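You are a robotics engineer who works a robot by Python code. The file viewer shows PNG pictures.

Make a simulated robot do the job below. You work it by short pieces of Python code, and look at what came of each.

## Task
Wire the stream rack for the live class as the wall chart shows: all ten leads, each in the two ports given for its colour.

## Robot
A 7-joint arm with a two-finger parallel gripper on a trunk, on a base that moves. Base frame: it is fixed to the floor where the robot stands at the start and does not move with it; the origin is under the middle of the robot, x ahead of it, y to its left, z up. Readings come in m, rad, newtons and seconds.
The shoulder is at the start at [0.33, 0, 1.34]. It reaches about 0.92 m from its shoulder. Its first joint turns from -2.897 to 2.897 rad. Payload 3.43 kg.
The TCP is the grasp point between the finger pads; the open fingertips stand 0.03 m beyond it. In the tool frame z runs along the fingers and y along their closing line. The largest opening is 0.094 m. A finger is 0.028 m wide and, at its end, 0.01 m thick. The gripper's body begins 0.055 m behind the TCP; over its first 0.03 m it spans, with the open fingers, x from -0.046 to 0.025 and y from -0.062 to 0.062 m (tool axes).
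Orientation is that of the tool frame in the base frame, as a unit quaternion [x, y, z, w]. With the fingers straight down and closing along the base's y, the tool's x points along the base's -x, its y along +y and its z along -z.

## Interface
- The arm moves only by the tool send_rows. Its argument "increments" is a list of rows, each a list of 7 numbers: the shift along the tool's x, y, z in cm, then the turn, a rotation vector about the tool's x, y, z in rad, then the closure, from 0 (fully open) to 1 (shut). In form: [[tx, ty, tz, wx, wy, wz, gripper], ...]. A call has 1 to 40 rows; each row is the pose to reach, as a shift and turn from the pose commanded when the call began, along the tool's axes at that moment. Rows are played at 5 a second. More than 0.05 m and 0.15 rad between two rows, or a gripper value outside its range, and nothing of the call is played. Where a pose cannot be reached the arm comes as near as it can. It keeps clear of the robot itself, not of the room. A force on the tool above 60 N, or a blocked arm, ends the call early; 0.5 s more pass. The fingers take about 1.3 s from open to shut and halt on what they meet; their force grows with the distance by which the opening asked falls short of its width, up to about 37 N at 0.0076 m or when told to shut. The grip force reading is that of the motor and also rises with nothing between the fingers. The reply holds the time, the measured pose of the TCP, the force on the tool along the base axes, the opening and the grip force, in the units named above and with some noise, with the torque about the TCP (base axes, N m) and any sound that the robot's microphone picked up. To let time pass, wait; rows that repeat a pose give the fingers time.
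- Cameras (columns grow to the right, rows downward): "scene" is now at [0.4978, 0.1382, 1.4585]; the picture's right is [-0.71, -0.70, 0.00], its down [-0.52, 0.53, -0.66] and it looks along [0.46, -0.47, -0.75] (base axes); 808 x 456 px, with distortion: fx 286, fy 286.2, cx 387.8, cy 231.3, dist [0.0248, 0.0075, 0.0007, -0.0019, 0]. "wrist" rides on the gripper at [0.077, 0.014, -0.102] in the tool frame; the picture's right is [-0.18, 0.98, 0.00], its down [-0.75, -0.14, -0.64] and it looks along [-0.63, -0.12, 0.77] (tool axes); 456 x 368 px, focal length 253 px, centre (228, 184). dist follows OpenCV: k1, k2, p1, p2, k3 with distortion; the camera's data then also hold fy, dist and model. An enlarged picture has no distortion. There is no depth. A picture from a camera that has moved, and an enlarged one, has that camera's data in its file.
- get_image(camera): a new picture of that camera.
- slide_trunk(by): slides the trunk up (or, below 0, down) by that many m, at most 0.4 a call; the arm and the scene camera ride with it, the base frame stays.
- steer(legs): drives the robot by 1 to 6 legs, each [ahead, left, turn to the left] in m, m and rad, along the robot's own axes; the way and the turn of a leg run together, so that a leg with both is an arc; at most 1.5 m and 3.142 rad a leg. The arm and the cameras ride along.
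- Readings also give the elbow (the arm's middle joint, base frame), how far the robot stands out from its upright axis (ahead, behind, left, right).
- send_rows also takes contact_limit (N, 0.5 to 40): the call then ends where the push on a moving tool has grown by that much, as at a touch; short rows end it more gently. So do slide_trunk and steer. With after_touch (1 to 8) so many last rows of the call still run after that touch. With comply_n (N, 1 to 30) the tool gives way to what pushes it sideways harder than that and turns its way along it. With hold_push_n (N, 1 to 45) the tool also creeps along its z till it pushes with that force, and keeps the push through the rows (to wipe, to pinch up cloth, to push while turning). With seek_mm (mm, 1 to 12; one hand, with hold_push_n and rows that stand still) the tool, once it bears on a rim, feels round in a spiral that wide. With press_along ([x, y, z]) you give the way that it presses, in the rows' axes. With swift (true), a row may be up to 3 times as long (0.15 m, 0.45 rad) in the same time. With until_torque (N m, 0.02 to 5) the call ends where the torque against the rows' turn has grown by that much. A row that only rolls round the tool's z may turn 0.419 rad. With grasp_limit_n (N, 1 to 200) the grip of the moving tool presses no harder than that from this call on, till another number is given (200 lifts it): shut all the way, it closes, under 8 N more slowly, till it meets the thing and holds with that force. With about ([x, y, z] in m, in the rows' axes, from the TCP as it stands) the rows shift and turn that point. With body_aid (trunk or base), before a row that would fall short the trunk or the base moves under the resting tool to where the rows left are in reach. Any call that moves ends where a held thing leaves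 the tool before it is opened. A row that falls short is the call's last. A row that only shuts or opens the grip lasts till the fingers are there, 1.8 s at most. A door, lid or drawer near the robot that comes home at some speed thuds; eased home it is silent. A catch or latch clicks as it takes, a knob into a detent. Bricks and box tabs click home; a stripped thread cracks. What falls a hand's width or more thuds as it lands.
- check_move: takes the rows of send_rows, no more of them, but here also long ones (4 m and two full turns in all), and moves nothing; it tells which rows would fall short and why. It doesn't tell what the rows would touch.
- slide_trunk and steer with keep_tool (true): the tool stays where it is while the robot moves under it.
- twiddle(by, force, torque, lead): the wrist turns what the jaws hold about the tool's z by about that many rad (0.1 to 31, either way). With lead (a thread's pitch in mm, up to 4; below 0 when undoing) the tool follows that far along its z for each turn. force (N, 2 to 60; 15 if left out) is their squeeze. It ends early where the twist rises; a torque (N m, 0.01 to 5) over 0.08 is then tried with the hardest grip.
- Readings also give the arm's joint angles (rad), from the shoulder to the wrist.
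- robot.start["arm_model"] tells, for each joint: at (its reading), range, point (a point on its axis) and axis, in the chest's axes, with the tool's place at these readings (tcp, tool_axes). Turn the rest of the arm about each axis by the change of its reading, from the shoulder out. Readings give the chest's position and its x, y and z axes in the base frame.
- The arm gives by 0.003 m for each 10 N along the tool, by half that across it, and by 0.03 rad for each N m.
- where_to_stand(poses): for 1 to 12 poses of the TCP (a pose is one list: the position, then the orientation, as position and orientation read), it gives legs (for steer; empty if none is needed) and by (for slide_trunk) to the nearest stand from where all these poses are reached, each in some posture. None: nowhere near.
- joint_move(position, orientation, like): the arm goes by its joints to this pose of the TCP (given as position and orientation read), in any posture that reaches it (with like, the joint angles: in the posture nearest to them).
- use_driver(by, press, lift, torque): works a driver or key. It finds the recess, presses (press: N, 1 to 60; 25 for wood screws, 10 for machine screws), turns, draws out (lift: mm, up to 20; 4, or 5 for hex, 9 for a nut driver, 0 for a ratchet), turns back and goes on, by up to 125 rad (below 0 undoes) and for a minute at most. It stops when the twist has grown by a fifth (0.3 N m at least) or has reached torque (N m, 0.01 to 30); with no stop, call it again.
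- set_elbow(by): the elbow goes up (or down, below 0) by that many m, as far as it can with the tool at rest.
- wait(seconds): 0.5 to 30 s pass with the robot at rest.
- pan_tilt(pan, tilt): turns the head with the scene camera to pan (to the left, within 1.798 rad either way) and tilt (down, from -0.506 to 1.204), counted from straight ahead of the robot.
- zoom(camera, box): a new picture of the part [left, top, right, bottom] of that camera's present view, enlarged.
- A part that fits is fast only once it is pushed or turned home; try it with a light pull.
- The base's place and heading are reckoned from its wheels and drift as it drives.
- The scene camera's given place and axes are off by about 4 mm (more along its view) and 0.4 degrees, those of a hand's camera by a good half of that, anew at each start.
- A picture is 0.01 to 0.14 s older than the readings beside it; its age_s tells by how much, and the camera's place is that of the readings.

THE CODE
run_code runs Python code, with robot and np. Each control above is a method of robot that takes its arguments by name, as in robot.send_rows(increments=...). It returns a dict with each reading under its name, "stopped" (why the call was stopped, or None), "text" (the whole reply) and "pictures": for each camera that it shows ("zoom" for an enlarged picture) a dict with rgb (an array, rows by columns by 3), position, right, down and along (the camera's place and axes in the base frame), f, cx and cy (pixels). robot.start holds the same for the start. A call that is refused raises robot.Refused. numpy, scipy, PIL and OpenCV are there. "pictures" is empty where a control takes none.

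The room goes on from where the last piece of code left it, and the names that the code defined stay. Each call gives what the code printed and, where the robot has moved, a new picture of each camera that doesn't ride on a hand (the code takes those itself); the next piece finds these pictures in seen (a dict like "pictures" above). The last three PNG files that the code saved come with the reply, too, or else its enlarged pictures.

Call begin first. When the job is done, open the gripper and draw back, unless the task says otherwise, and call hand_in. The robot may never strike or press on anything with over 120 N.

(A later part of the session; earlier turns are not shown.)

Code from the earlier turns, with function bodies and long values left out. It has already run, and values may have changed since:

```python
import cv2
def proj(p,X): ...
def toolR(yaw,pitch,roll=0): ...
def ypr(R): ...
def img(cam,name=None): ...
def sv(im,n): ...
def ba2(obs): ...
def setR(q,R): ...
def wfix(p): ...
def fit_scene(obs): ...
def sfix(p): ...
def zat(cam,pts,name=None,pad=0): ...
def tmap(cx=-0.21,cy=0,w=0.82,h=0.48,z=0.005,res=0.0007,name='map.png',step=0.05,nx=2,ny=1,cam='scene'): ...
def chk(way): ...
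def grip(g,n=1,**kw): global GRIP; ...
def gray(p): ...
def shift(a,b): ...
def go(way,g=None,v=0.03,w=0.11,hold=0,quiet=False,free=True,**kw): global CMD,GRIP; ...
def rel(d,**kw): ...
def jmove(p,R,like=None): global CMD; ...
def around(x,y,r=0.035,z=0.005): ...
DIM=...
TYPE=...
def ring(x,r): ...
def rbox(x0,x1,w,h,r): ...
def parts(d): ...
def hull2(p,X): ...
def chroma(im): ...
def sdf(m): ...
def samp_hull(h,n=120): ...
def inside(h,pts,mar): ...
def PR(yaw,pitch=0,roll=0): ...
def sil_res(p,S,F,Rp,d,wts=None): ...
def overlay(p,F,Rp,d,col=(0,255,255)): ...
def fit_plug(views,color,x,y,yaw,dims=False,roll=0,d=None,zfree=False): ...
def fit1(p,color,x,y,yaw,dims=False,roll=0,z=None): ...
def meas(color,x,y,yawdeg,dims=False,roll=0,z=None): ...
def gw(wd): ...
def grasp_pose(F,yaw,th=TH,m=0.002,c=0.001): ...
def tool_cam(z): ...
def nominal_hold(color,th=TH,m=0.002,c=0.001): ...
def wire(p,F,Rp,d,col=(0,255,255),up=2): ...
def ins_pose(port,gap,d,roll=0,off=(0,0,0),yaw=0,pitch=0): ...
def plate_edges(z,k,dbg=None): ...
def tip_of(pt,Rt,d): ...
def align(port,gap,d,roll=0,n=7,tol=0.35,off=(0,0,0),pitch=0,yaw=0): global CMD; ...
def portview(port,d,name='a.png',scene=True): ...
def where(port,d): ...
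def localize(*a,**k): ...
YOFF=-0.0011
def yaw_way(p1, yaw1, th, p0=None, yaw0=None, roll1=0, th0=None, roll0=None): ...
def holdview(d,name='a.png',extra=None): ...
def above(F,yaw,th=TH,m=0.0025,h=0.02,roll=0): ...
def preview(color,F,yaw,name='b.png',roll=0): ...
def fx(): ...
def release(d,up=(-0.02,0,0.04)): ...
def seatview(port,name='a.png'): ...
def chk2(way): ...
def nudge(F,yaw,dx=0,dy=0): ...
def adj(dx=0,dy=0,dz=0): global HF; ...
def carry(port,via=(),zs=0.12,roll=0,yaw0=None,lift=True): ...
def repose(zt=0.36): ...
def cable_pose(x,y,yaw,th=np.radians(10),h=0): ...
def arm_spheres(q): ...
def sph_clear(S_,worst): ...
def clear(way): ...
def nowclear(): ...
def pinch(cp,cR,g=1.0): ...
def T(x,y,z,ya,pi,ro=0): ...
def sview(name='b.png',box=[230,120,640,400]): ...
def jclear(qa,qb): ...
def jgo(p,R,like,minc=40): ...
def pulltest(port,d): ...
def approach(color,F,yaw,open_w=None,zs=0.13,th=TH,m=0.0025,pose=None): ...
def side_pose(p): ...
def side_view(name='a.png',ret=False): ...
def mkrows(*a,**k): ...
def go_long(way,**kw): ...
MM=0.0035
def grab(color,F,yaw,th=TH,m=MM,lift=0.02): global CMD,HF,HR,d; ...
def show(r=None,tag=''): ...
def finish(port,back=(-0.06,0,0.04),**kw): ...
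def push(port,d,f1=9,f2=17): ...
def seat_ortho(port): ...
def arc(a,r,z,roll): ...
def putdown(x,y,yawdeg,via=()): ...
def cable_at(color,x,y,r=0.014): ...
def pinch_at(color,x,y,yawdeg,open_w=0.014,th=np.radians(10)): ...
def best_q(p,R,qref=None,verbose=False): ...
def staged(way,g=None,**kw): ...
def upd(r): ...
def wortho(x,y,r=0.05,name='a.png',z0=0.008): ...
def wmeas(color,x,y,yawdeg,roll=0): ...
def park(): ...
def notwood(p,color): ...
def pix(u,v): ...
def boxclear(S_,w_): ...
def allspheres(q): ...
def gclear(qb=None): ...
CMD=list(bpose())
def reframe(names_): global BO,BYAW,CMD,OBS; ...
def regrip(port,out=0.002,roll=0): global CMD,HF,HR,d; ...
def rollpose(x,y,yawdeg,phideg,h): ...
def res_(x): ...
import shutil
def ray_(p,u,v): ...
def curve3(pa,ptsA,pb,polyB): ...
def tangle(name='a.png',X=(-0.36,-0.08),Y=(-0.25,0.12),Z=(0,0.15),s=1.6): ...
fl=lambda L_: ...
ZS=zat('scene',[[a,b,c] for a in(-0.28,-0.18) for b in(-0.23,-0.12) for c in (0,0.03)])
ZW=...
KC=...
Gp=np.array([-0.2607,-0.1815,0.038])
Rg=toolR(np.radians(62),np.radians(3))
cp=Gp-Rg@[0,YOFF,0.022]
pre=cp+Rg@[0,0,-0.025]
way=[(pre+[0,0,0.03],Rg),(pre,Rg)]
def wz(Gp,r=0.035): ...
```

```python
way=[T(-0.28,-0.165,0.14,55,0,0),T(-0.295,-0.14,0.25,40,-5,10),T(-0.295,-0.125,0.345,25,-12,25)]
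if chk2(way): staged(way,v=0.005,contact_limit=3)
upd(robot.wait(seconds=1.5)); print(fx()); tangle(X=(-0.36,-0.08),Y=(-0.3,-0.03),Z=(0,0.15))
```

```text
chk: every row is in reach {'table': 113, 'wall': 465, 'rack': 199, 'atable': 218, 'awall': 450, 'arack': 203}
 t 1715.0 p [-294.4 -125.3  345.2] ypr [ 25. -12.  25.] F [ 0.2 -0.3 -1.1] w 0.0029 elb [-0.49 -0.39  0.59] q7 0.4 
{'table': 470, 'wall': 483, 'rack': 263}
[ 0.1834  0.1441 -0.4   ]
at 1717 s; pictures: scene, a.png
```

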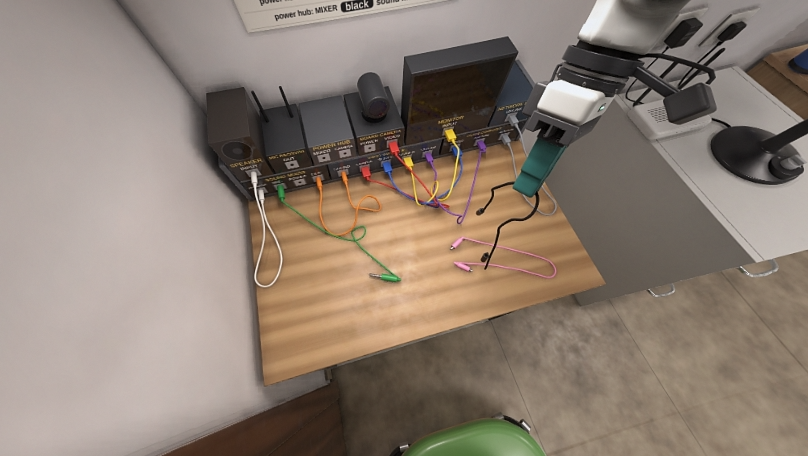

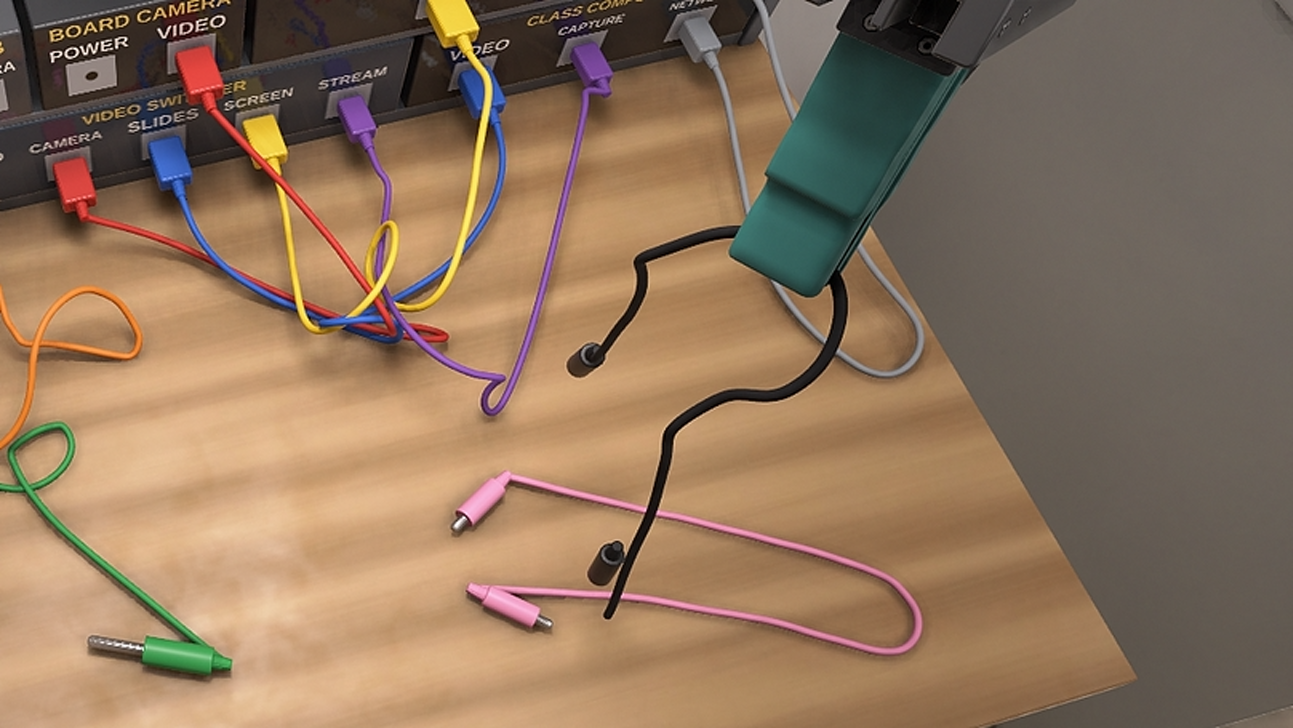

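```python
way=[T(-0.27,0.03,0.345,-10,-10,35),T(-0.265,0.22,0.33,-30,-5,35)]
way2=[T(-0.275,0.205,0.265,-30,0,30),T(-0.31,0.145,0.19,-30,0,20),T(-0.35,0.07,0.10,-30,3,5),T(-0.37,0.035,0.04,-30,5,0)]
if chk2(way+way2) and staged(way,v=0.008,contact_limit=3):
    upd(robot.wait(seconds=4)); sv(img('wrist')['rgb'][::-1,::-1],'a.png'); staged(way2,v=0.008,contact_limit=3); upd(robot.wait(seconds=1))
sv(cv2.resize(img('wrist')['rgb'][::-1,::-1],None,fx=2,fy=2),'b.png')
```

```text
chk: every row is in reach {'table': 82, 'wall': 143, 'rack': 242, 'atable': 187, 'awall': 219, 'arack': 249}
 t 1735.8 p [-264.5  221.2  330. ] ypr [-30.  -5.  35.] F [-0.4  0.1 -0.6] w 0.0027 elb [-0.31 -0.23  0.49] q7 2.4 
{'table': 412, 'wall': 218, 'rack': 292}
 t 1756.0 p [-370.5   33.6   39.8] ypr [-30.   5.  -0.] F [-0.9 -0.2  0.1] w 0.0031 elb [-0.38 -0.27  0.39] q7 2.4 
{'table': 187, 'wall': 284, 'rack': 313}
at 1757 s; pictures: scene, a.png, b.png
```

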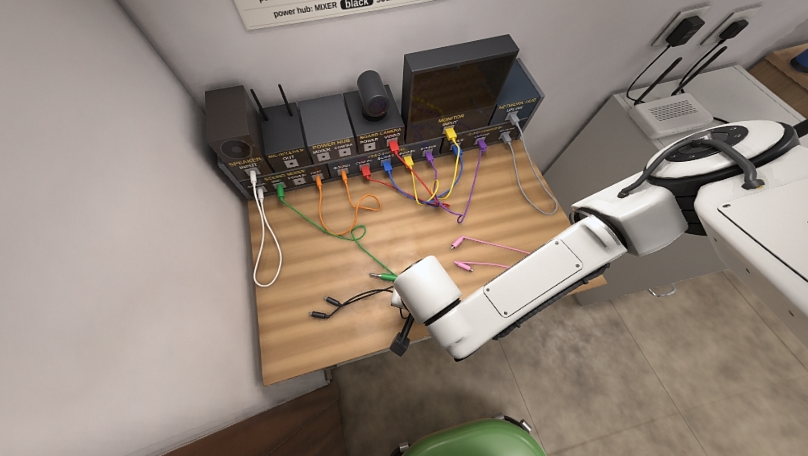

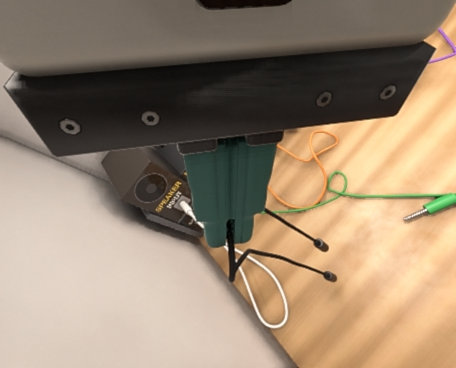

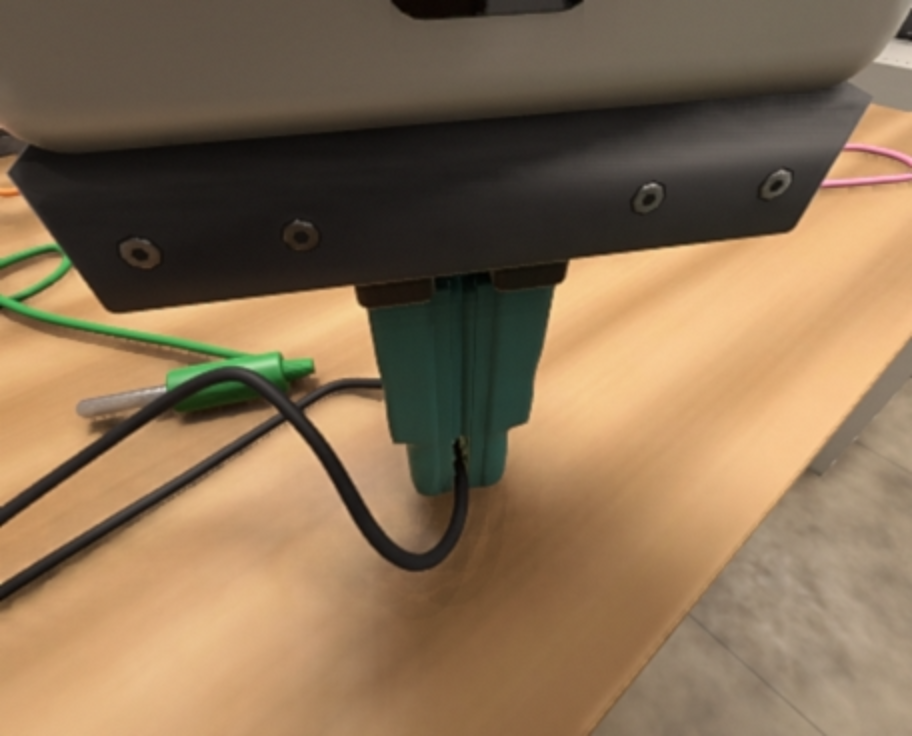

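```python
go(T(-0.358,0.012,0.034,-20,5),v=0.005,contact_limit=3,quiet=True); grip(gw(0.02)); rel([0,0,0.08],v=0.01,quiet=True); park(); upd(robot.wait(seconds=2)); tmap(res=0.0009)
o=tmap(cx=-0.32,cy=0.14,w=0.3,h=0.16,z=0.006,res=0.0003,step=0.02,nx=1,ny=1,name='a.png')
```

```text
t 1760.5 p [-357.9   11.7   33.2] ypr [-20.   5.  -0.] F [ 0.1  0.1 -0. ] w 0.0201 elb [-0.39 -0.28  0.4 ] q7 2.2 
jgo [ 1.79  1.4  -1.9   2.09  1.09 -1.24  0.85] 0.0 {'table': 73, 'wall': 297, 'rack': 224, 'ymin': -496}
 t 1765.7 p [-310.  -419.8  219.4] ypr [-29.  17.   0.] F [ 0.1 -0.5 -0.3] w 0.0201 elb [-0.7  -0.41  0.46] q7 0.9
at 1768 s; pictures: scene, map.png, a.png
```

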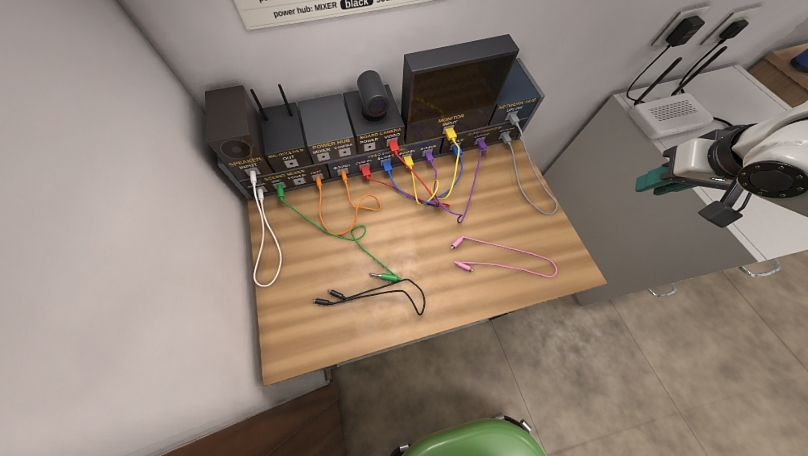

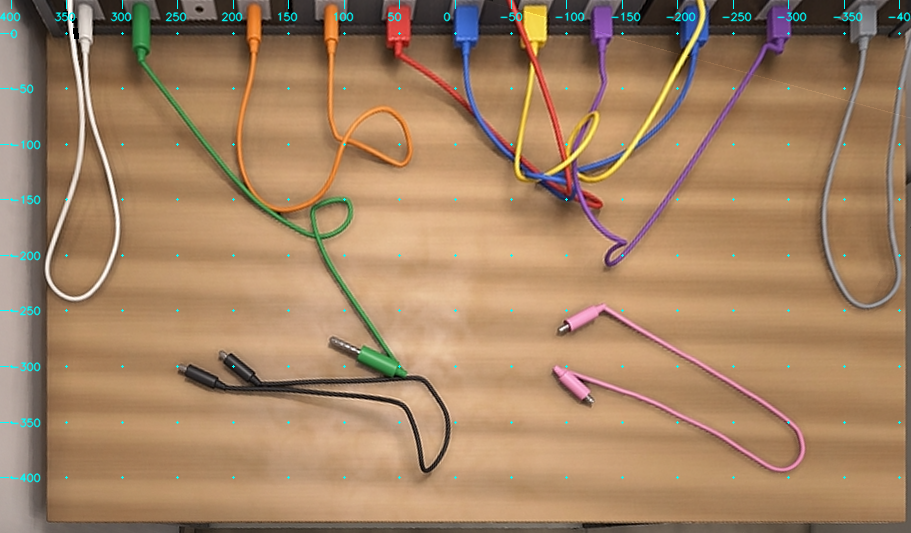

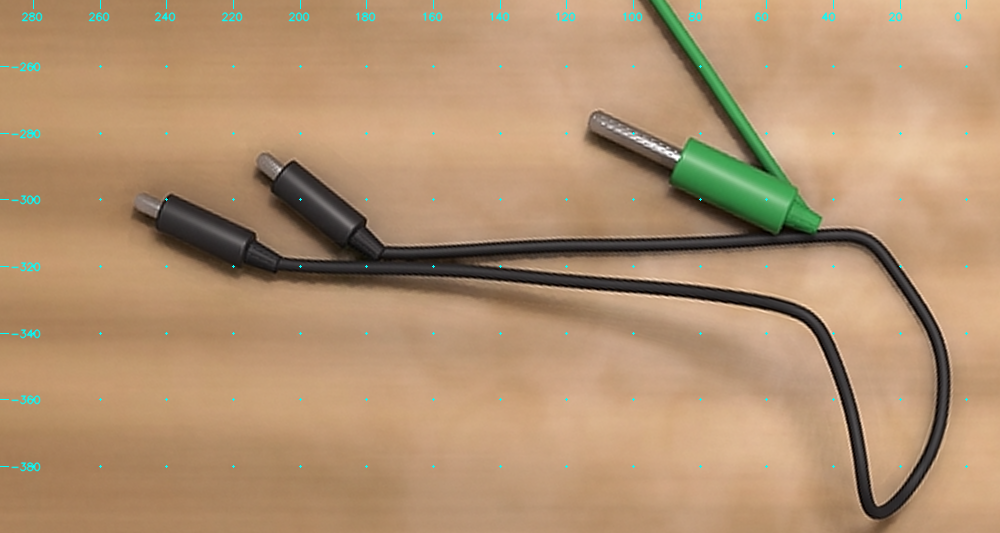

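```python
F,yaw,im0=meas('black',-303,241,65,dims=True)
F,yaw,im0=meas('black',-303,241,65)
if approach('black',nudge(F,yaw,0,0.7),yaw,open_w=0.0185,m=MM):
    pre=preview('black',F,yaw,None); sv(np.hstack([cv2.resize(im0,(368,368)),pre]),'a.png')
```

```text
black [-303.1  241.     4.9] 65.4 err 0.09 {'L': 26.9, 'W': 9.8, 'H': 9.8}
black [-302.2  240.6    6. ] 65.3 err 2.3 
jgo [ 0.52  1.12 -2.19  2.21  0.55 -1.12  0.78] 0.0 {'table': 92, 'wall': 139, 'rack': 150, 'ymin': -489}
 t 1770.9 p [-318.   215.1  130.4] ypr [66. 28. -0.] F [-0.9 -0.4  0.5] w 0.0201 elb [-0.37 -0.21  0.35] q7 0.8 
chk: every row is in reach {'table': 84, 'wall': 154, 'rack': 261, 'atable': 175, 'awall': 186, 'arack': 279}
 t 1772.8 p [-317.   214.3   52.1] ypr [65. 28. -0.] F [ 0.1  0.  -0.2] w 0.0183 elb [-0.39 -0.2   0.32] q7 0.7
at 1773 s; pictures: scene, a.png
```

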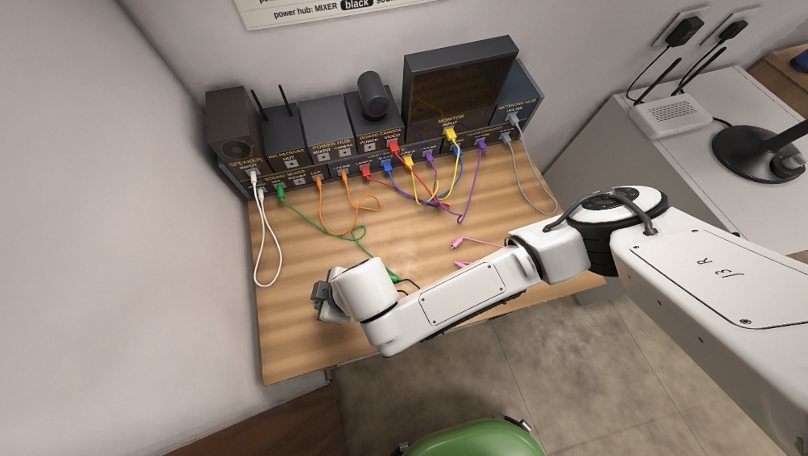

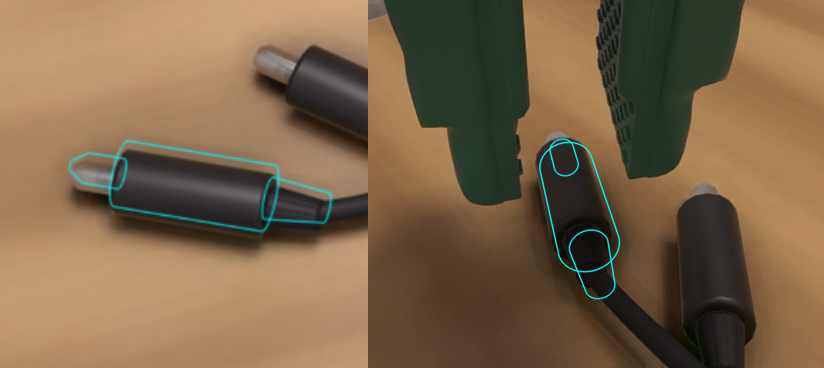

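```python
DIM['dcs']=dict(kind='cyl',L=0.027,W=0.0100,H=0.0100,Lt=0.0095,tw=0.0055,th=0.0055); TYPE['black']='dcs'
F=np.array([-0.3031,0.241,0.005]); yaw=np.radians(65.4)
if grab('black',nudge(F,yaw,0.3,0.3),yaw):
    shutil.copy('a.png','b.png')
    sp=side_pose((-0.2,0.08,0.19)); print(np.degrees(ypr(sp[1])))
    way=[(CMD[0]+[0.01,0,0.05],CMD[1]),T(-0.25,0.15,0.17,0,28),sp]
    if chk2(way) and staged(way,contact_limit=3):
        upd(robot.wait(seconds=0.5)); side_view('a.png')
```

```text
t 1776.3 p [-316.8  214.6   33.3] ypr [66. 28.  0.] F [-0.3  0.5  0.2] w 0.0183 elb [-0.4  -0.2   0.31] q7 0.7 STOP
touch at 0.2 mm
 t 1777.0 p [-316.8  214.7   33.3] ypr [66. 28. -0.] F [-0.6 -0.5  1.2] w 0.0107 elb [-0.4  -0.2   0.31] q7 0.7 
px/mm 10.7
[ 81.2946 108.0183  60.4582]
chk: every row is in reach {'table': 91, 'wall': 154, 'rack': 205, 'atable': 97, 'awall': 177, 'arack': 239}
 t 1789.9 p [-226.8   50.6  178.4] ypr [ 81. 108.  60.] F [-0.4 -0.9 -0.1] w 0.0107 elb [-0.53 -0.32  0.32] q7 1.3 
{'table': 86, 'wall': 441, 'rack': 253}
finger shift mm [-0.53 -1.84]
at 1790 s; pictures: scene, b.png, a.png
```

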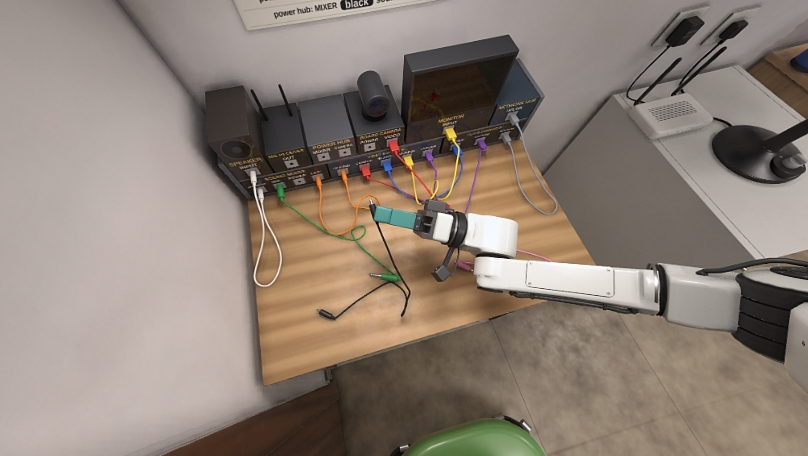

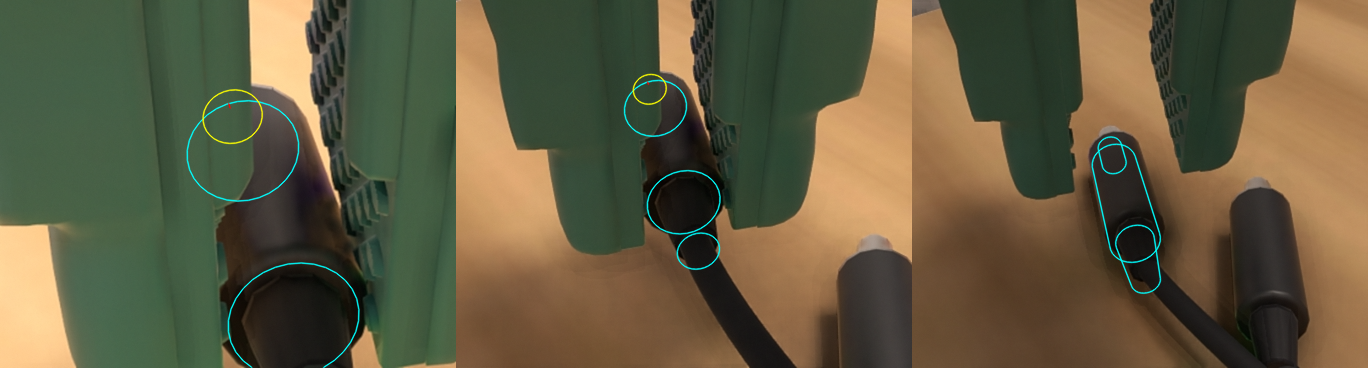

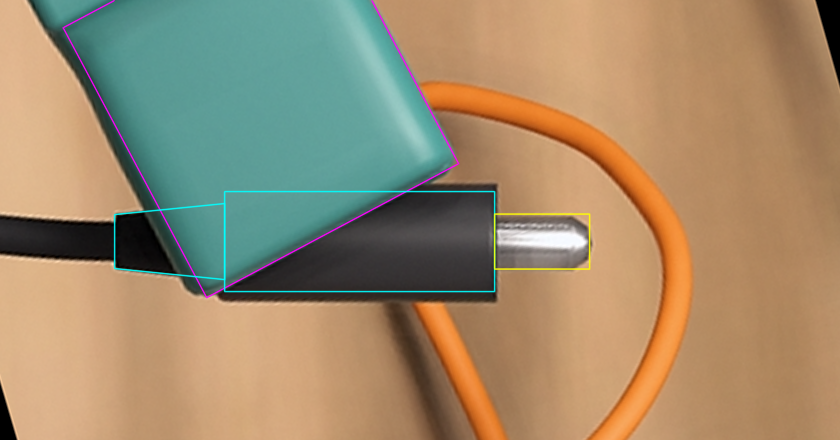

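```python
TYPE['black']='dc'; d=DIM['dc']; adj(0.1,0,-0.15)
R10=np.radians(10)
ip,iR=ins_pose('mixPOW',0.012,d,R10)
way=[T(-0.21,0.12,0.17,0,28,15),(ip+[-0.06,-0.02,0.05],iR),(ip+[-0.012,0,0.003],iR),(ip,iR)]
if chk2(way) and staged(way,contact_limit=3.5):
    sv(img('wrist')['rgb'][::-1,::-1],'b.png')
    print(align('mixPOW',0.003,d,roll=R10,n=9,tol=0.35)); portview('mixPOW',d)
```

```text
chk: every row is in reach {'table': 87, 'wall': 102, 'rack': 51, 'atable': 125, 'awall': 135, 'arack': 74}
 t 1804.1 p [-52.8 221.7  61. ] ypr [-0. 28. 10.] F [ 0.3 -0.3 -0.4] w 0.0107 elb [-0.35 -0.07  0.32] q7 1.4 
{'table': 163, 'wall': 129, 'rack': 92}
  err [-10.49   0.08  -0.01] [ 0.16 -0.1   0.02] (54, 39)
  err [1.3  0.37 0.7 ] [ 0.16 -0.03  0.03] (54, 45)
  err [ 1.14 -0.69  0.03] [ 0.18 -0.16  0.05] (53, 43)
  err [-0.65 -0.18 -0.6 ] [ 0.18 -0.06  0.07] (52, 44)
  err [-0.46 -0.14  0.03] [ 0.19 -0.11  0.04] (52, 50)
True
tip [-3.46 -0.14  0.03] (52, 50)
at 1808 s; pictures: scene, b.png, a.png
```

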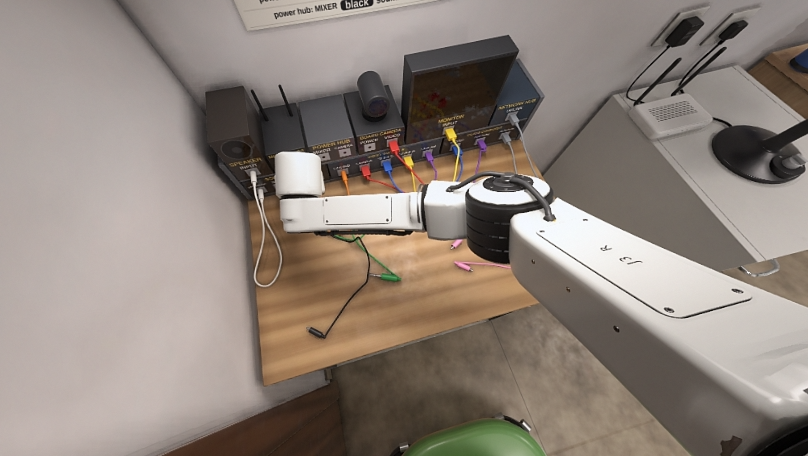

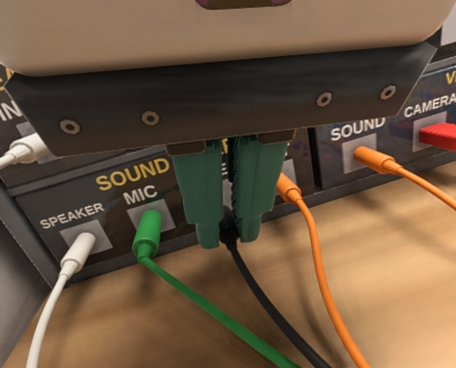

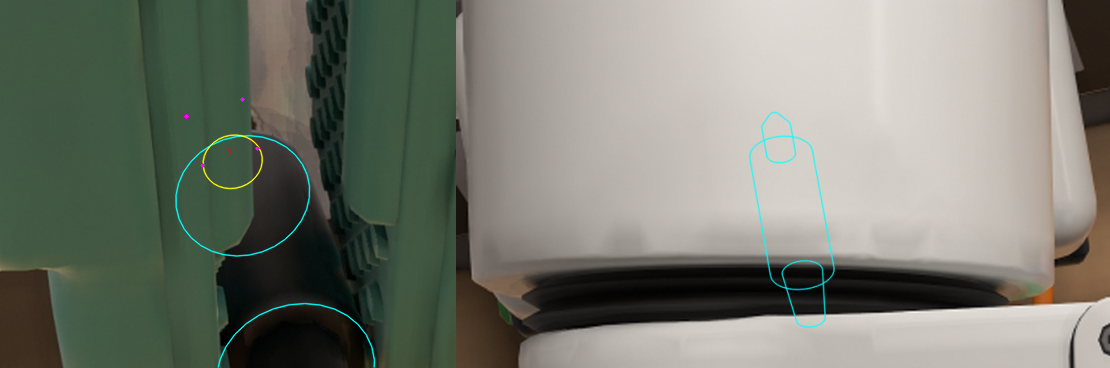

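```python
print(finish('mixPOW',back=(-0.06,-0.02,0.04)))
```

```text
tip [-3.46 -0.14  0.02] [-0.1 27.9  9.8] (52, 49)
  tip [ 3.79  0.34 -0.34] [-0.1 27.4  9.8] (52, 46)
 t 1815.8 p [-28.6 223.2  59.6] ypr [ 0. 27. 10.] F [-2.8  0.3 -0.7] w 0.0107 elb [-0.34 -0.06  0.34] q7 1.4 STOP
   >> heard: snap
  tip [ 9.36  0.73 -1.58] [ 0.1 27.2  9.5] (56, 48)
snap True depth 9.4 of 9.5
  tip [ 9.33  0.74 -1.49] [ 0.2 27.4  9.8] (55, 48)
  tip [ 9.29  0.57 -1.22] [ 0.1 28.   9.9] (54, 47)
pull [ 2.1  3.7 -2.9] moved -0.04
 t 1818.8 p [-28.8 221.1  59.5] ypr [-0. 28. 10.] F [-0.   1.1 -0.4] w 0.0204 elb [-0.34 -0.06  0.33] q7 1.4 
jgo [ 1.79  1.4  -1.9   2.08  1.09 -1.23  0.85] 0.0 {'table': 161, 'wall': 202, 'rack': 107, 'ymin': -492}
 t 1825.6 p [-309.3 -420.6  219.6] ypr [-29.  17.  -0.] F [ 0.2 -0.5 -0.6] w 0.0204 elb [-0.7  -0.4   0.46] q7 0.9 
True
at 1826 s; pictures: scene, a.png, map.png
```

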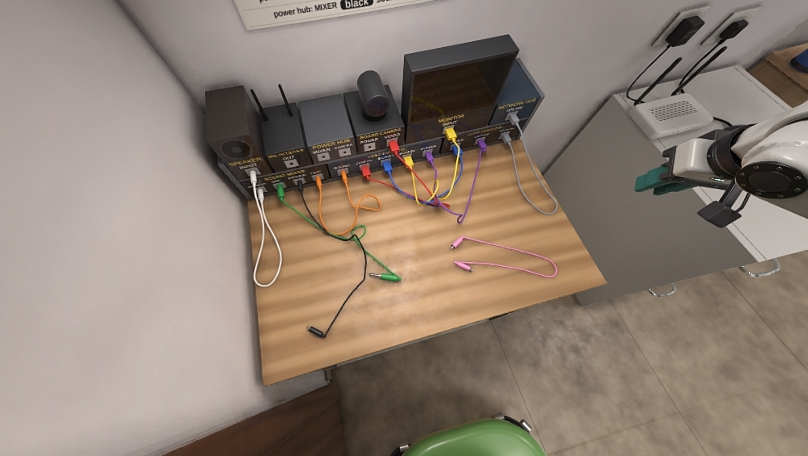

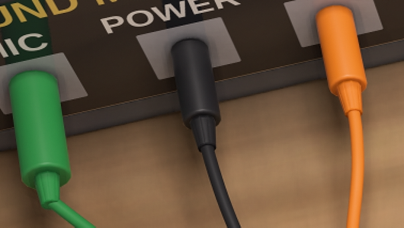

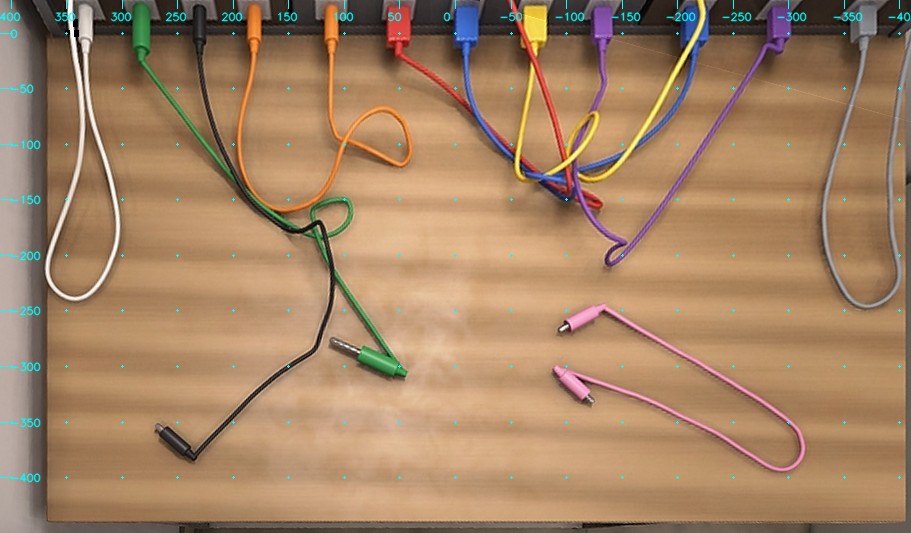

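```python
F,yaw,im0=meas('black',-358,263,48)
F,yaw,im1=meas('black',F[0]*1000,F[1]*1000,np.degrees(yaw),dims=True)
F[2]=0.006
if approach('black',F,yaw,open_w=0.022,m=MM):
    pre=preview('black',F,yaw,None); sv(np.hstack([cv2.resize(im0,(368,368)),cv2.resize(im1,(368,368)),pre]),'a.png')
```

```text
black [-357.6  262.     6. ] 49.3 err 2.18 
black [-358.2  262.7    5. ] 49.4 err 0.09 {'L': 26.6, 'W': 10.0, 'H': 10.0}
jgo [ 0.35  1.09 -2.27  2.27  0.36 -1.33  1.32] 0.0 {'table': 92, 'wall': 112, 'rack': 160, 'ymin': -488}
 t 1829.2 p [-379.3  241.4  129.8] ypr [50. 28.  0.] F [-0.7 -0.4 -0.5] w 0.0204 elb [-0.35 -0.16  0.34] q7 1.3 
chk: every row is in reach {'table': 87, 'wall': 112, 'rack': 338, 'atable': 167, 'awall': 148, 'arack': 267}
 t 1830.9 p [-379.   241.6   52.3] ypr [49. 28.  0.] F [-0.2  0.1 -0.2] w 0.0224 elb [-0.37 -0.15  0.31] q7 1.3
at 1831 s; pictures: scene, a.png
```

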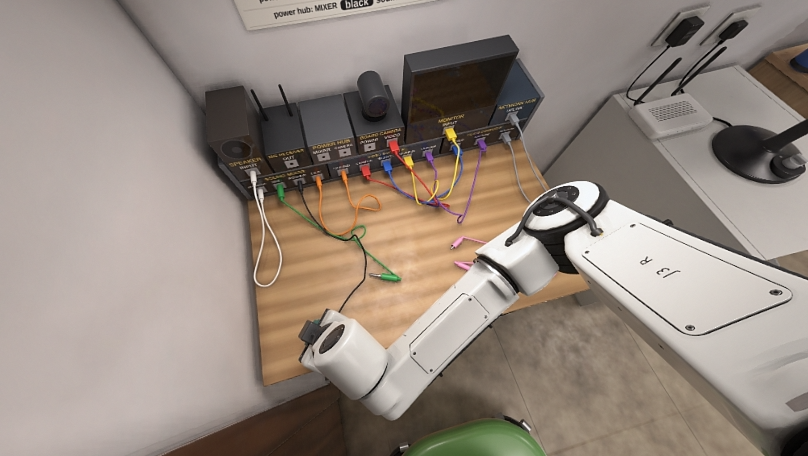

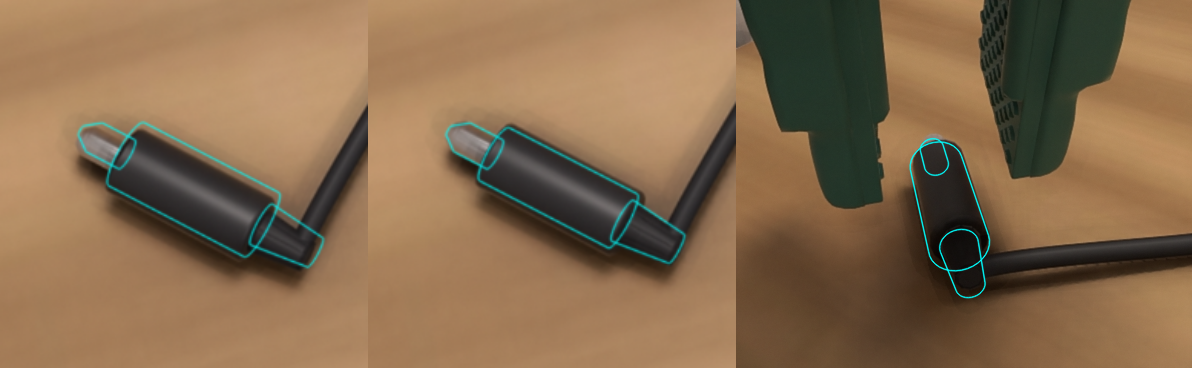

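```python
if grab('black',F,yaw):
    shutil.copy('a.png','b.png')
    sp=side_pose((-0.2,0.1,0.2)); print(np.degrees(ypr(sp[1])))
    way=[(CMD[0]+[0.02,0,0.05],CMD[1]),T(-0.26,0.2,0.18,0,28),sp]
    if chk2(way) and staged(way,contact_limit=3):
        upd(robot.wait(seconds=0.5)); side_view('a.png')
```

```text
t 1834.4 p [-377.9  240.5   34.3] ypr [49. 28.  0.] F [-0.4 -0.5  0.3] w 0.0224 elb [-0.38 -0.15  0.31] q7 1.3 STOP
touch at 1.2 mm
 t 1835.2 p [-377.6  240.4   34.3] ypr [49. 28.  0.] F [-0.2 -0.5  1.6] w 0.0104 elb [-0.38 -0.15  0.31] q7 1.3 
px/mm 10.7
[ 85.6359 112.9698  60.1143]
chk: every row is in reach {'table': 91, 'wall': 109, 'rack': 205, 'atable': 85, 'awall': 127, 'arack': 238}
 t 1850.2 p [-226.8   72.3  187.4] ypr [ 86. 114.  60.] F [ 0.3 -1.1  0. ] w 0.0104 elb [-0.57 -0.28  0.28] q7 1.5 
{'table': 69, 'wall': 415, 'rack': 253}
finger shift mm [-0.32 -1.5 ]
at 1851 s; pictures: scene, b.png, a.png
```

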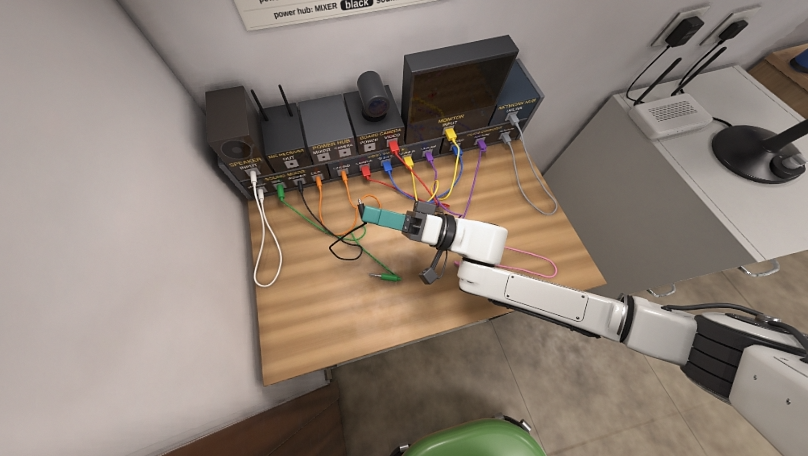

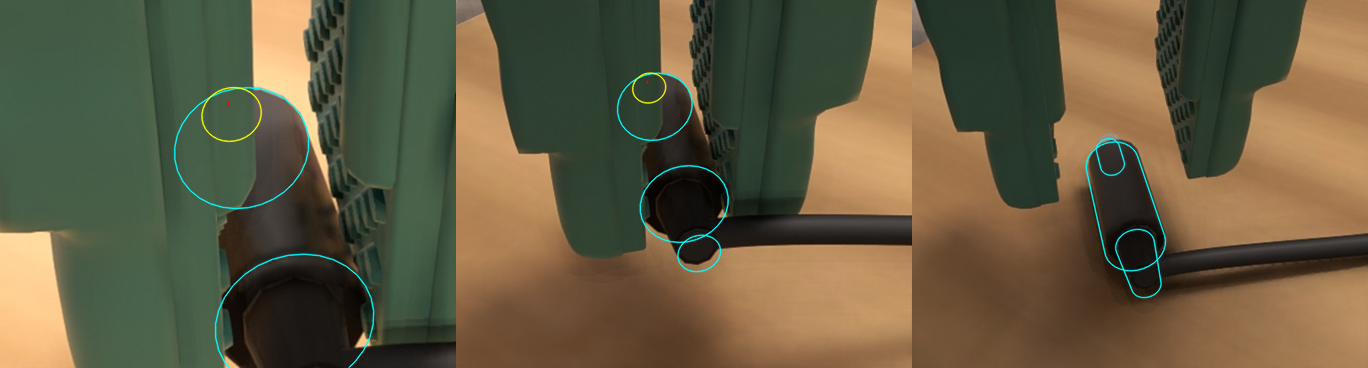

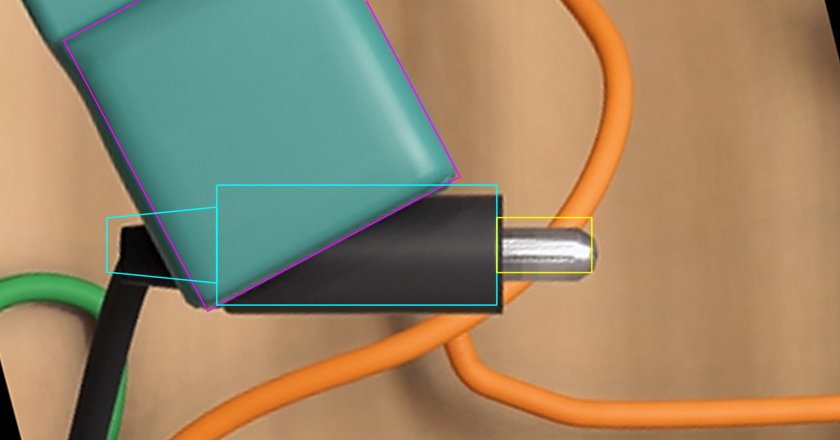

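```python
adj(0.5,0,-0.9)
ip,iR=ins_pose('hubMIX',0.012,d)
way=[T(-0.21,0.14,0.19,0,28,10),(ip+[-0.06,0.0,0.03],iR),(ip+[-0.012,0,0.003],iR),(ip,iR)]
if chk2(way) and staged(way,contact_limit=3.5):
    sv(img('wrist')['rgb'][::-1,::-1],'b.png')
    print(align('hubMIX',0.003,d,n=9,tol=0.35)); portview('hubMIX',d)
```

```text
chk: every row is in reach {'table': 120, 'wall': 163, 'rack': 52, 'atable': 111, 'awall': 178, 'arack': 98}
 t 1862.2 p [-52.1 149.5 133.4] ypr [-0. 28. -0.] F [-0.6  0.5  0.1] w 0.0104 elb [-0.31 -0.14  0.41] q7 1.6 
{'table': 234, 'wall': 179, 'rack': 110}
  err [-10.36  -0.63   1.07] [-0.02  0.2  -0.07] (65, 60)
  err [-0.08  0.09 -0.57] [ 0.03  0.35 -0.09] (66, 66)
  err [ 0.34  0.18 -0.01] [-0.06 -0.17 -0.02] (62, 54)
True
tip [-2.65  0.18 -0.01] (62, 54)
at 1864 s; pictures: scene, b.png, a.png
```

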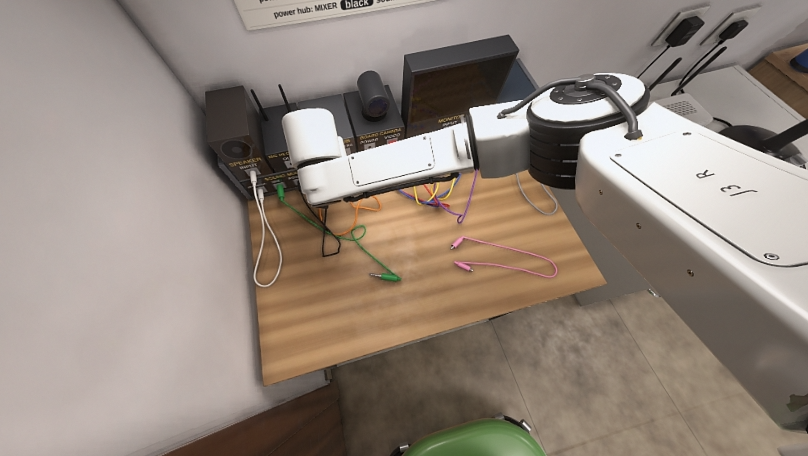

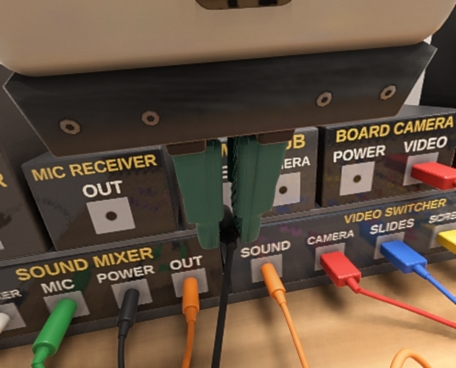

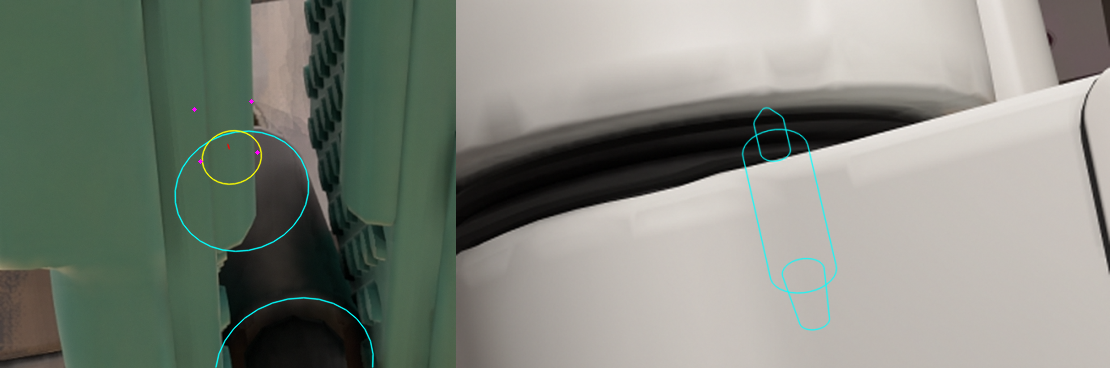

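```python
print(finish('hubMIX',back=(-0.06,-0.01,0.04)))
```

```text
tip [-2.65  0.18 -0.01] [ 0.  27.8  0.1] (62, 54)
  tip [ 3.6   0.25 -1.03] [-0.  27.4 -0.1] (70, 66)
 t 1871.4 p [-31.1 150.6 132.4] ypr [-0. 27. -0.] F [-3.6 -3.5  1.4] w 0.0104 elb [-0.3  -0.12  0.41] q7 1.5 STOP
   >> heard: snap
  tip [ 8.94  0.19 -1.7 ] [-0.4 27.1 -0.1] (78, 68)
snap True depth 8.9 of 9.5
  tip [ 8.91  0.22 -1.61] [-0.1 27.5  0.1] (78, 67)
  tip [ 8.88  0.19 -1.2 ] [-0.  28.   0.2] (78, 67)
pull [ 2.8 -1.4 -0.5] moved -0.03
 t 1875.9 p [-33.  149.4 130.9] ypr [ 0. 28.  0.] F [ 0.9 -0.5  0.3] w 0.0203 elb [-0.3  -0.13  0.42] q7 1.5 
jgo [ 1.79  1.4  -1.9   2.09  1.08 -1.23  0.85] 0.0 {'table': 175, 'wall': 173, 'rack': 62, 'ymin': -496}
 t 1881.8 p [-311.1 -420.4  220. ] ypr [-28.  17.  -0.] F [ 0.  -0.1 -0.6] w 0.0203 elb [-0.71 -0.4   0.46] q7 0.9 
True
at 1882 s; pictures: scene, a.png, map.png
```

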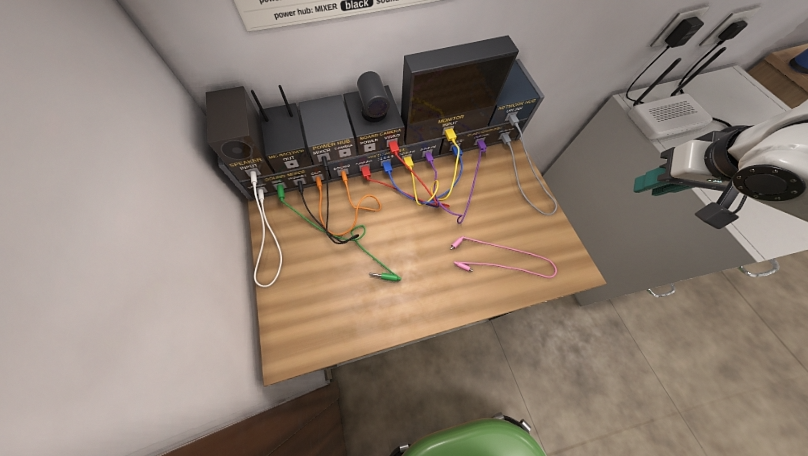

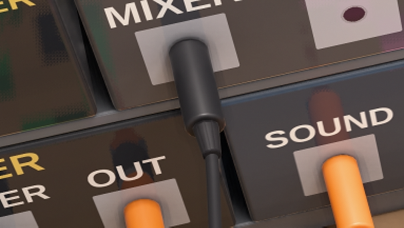

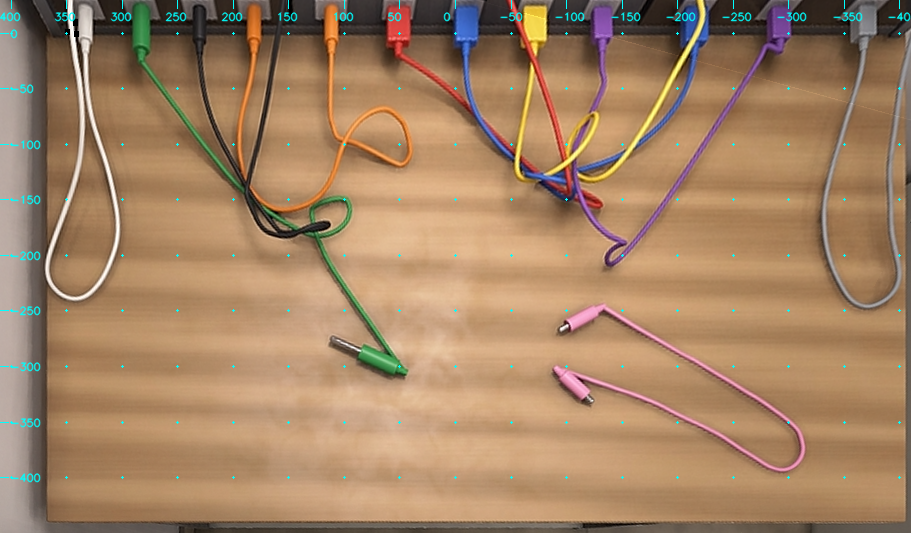

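```python
F,yaw,im0=meas('green',-288,85,65)
th=np.radians(5); Rp_=toolR(yaw,th); low=0.03*np.cos(th)+0.014*np.sin(th)
pm=F+PR(yaw)@[0.019,0,0]; cp=np.r_[pm[:2],0]-Rp_@[0,YOFF,0.03]; cp[2]=low
if approach('green',None,yaw,open_w=0.016,pose=(cp+[0,0,0.02],Rp_)):
    pre=preview('green',F,yaw,None); sv(np.hstack([cv2.resize(im0,(368,368)),pre]),'a.png')
```

```text
green [-287.4   85.6    7.4] 65.5 err 0.13 
jgo [ 0.64  1.15 -2.05  2.17  0.96 -1.45  0.47] 0.0 {'table': 90, 'wall': 226, 'rack': 172, 'ymin': -490}
 t 1884.9 p [-280.4  100.9  130.7] ypr [65.  5. -0.] F [0.2 0.  0.1] w 0.0203 elb [-0.37 -0.24  0.38] q7 0.5 
chk: every row is in reach {'table': 93, 'wall': 243, 'rack': 215, 'atable': 198, 'awall': 226, 'arack': 224}
 t 1886.7 p [-280.3  101.6   52.4] ypr [65.  5.  0.] F [-0.   0.1 -0.1] w 0.0164 elb [-0.39 -0.23  0.34] q7 0.4
at 1887 s; pictures: scene, a.png
```

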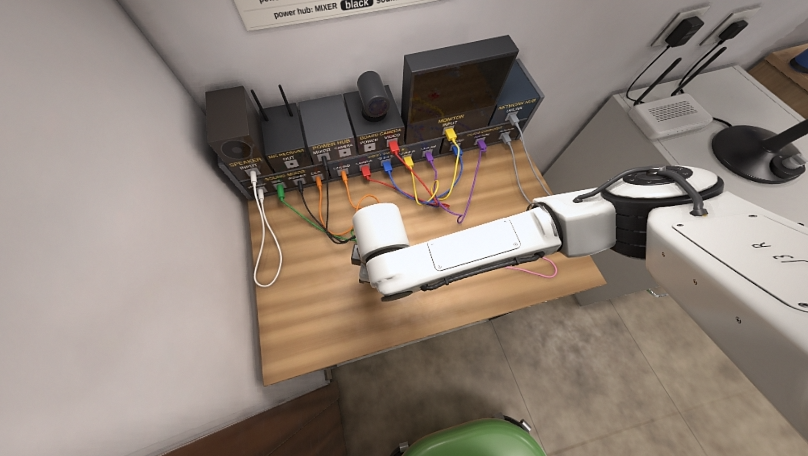

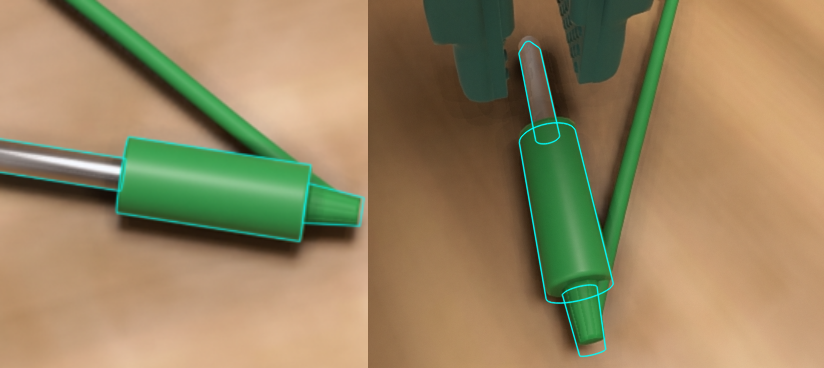

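```python
r=go([(cp+[0.0005,0.001,0.0018],Rp_)],v=0.002,contact_limit=2.5); grip(1.0)
p0,R0=CMD[0].copy(),CMD[1].copy()
R1=toolR(np.radians(135),th); p1=np.array([-0.355,0.175,p0[2]])
way=[(p0+[0,0.003,0.012],R0),(np.array([-0.315,0.14,p0[2]+0.015]),toolR(np.radians(100),th)),(p1+[0,0,0.012],R1),(p1+[0,0,0.003],R1)]
if chk2(way) and staged(way,contact_limit=3):
    r=go((p1-[0,0,0.003],R1),v=0.001,contact_limit=2.2)
    grip(gw(0.02)); rel([0,0,0.06],v=0.01,quiet=True); park(); upd(robot.wait(seconds=3)); tmap(res=0.0009)
```

```text
t 1889.0 p [-282.3  101.1   32.7] ypr [65.  5.  0.] F [ 0.9 -0.5 -0.3] w 0.0164 elb [-0.39 -0.23  0.33] q7 0.4 
 t 1889.8 p [-282.1  101.1   32.3] ypr [65.  5.  0.] F [0.3 0.1 0.1] w 0.0049 elb [-0.39 -0.23  0.33] q7 0.4 
chk: every row is in reach {'table': 76, 'wall': 154, 'rack': 215, 'atable': 181, 'awall': 152, 'arack': 223}
 t 1896.3 p [-355.   176.    35.4] ypr [135.   5.   0.] F [-0.2  0.8  0.4] w 0.0049 elb [-0.32 -0.14  0.39] q7 -0.4 
{'table': 182, 'wall': 163, 'rack': 247}
 t 1898.1 p [-354.3  174.5   32.1] ypr [135.   5.   0.] F [-1.4 -0.2  2.4] w 0.0049 elb [-0.32 -0.14  0.39] q7 -0.4 STOP
 t 1898.8 p [-354.1  174.5   31.7] ypr [135.   5.   0.] F [-0.2 -0.   0.6] w 0.02 elb [-0.32 -0.14  0.39] q7 -0.4 
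jgo [ 1.83  1.14 -1.73  2.08  0.98 -1.49  1.89] 0.0 {'table': 52, 'wall': 142, 'rack': 136, 'ymin': -478}
 t 1904.1 p [-310.2 -420.   220.1] ypr [-29.  17.   0.] F [0.6 0.5 0.1] w 0.02 elb [-0.68 -0.42  0.54] q7 1.0
at 1907 s; pictures: scene, map.png
```

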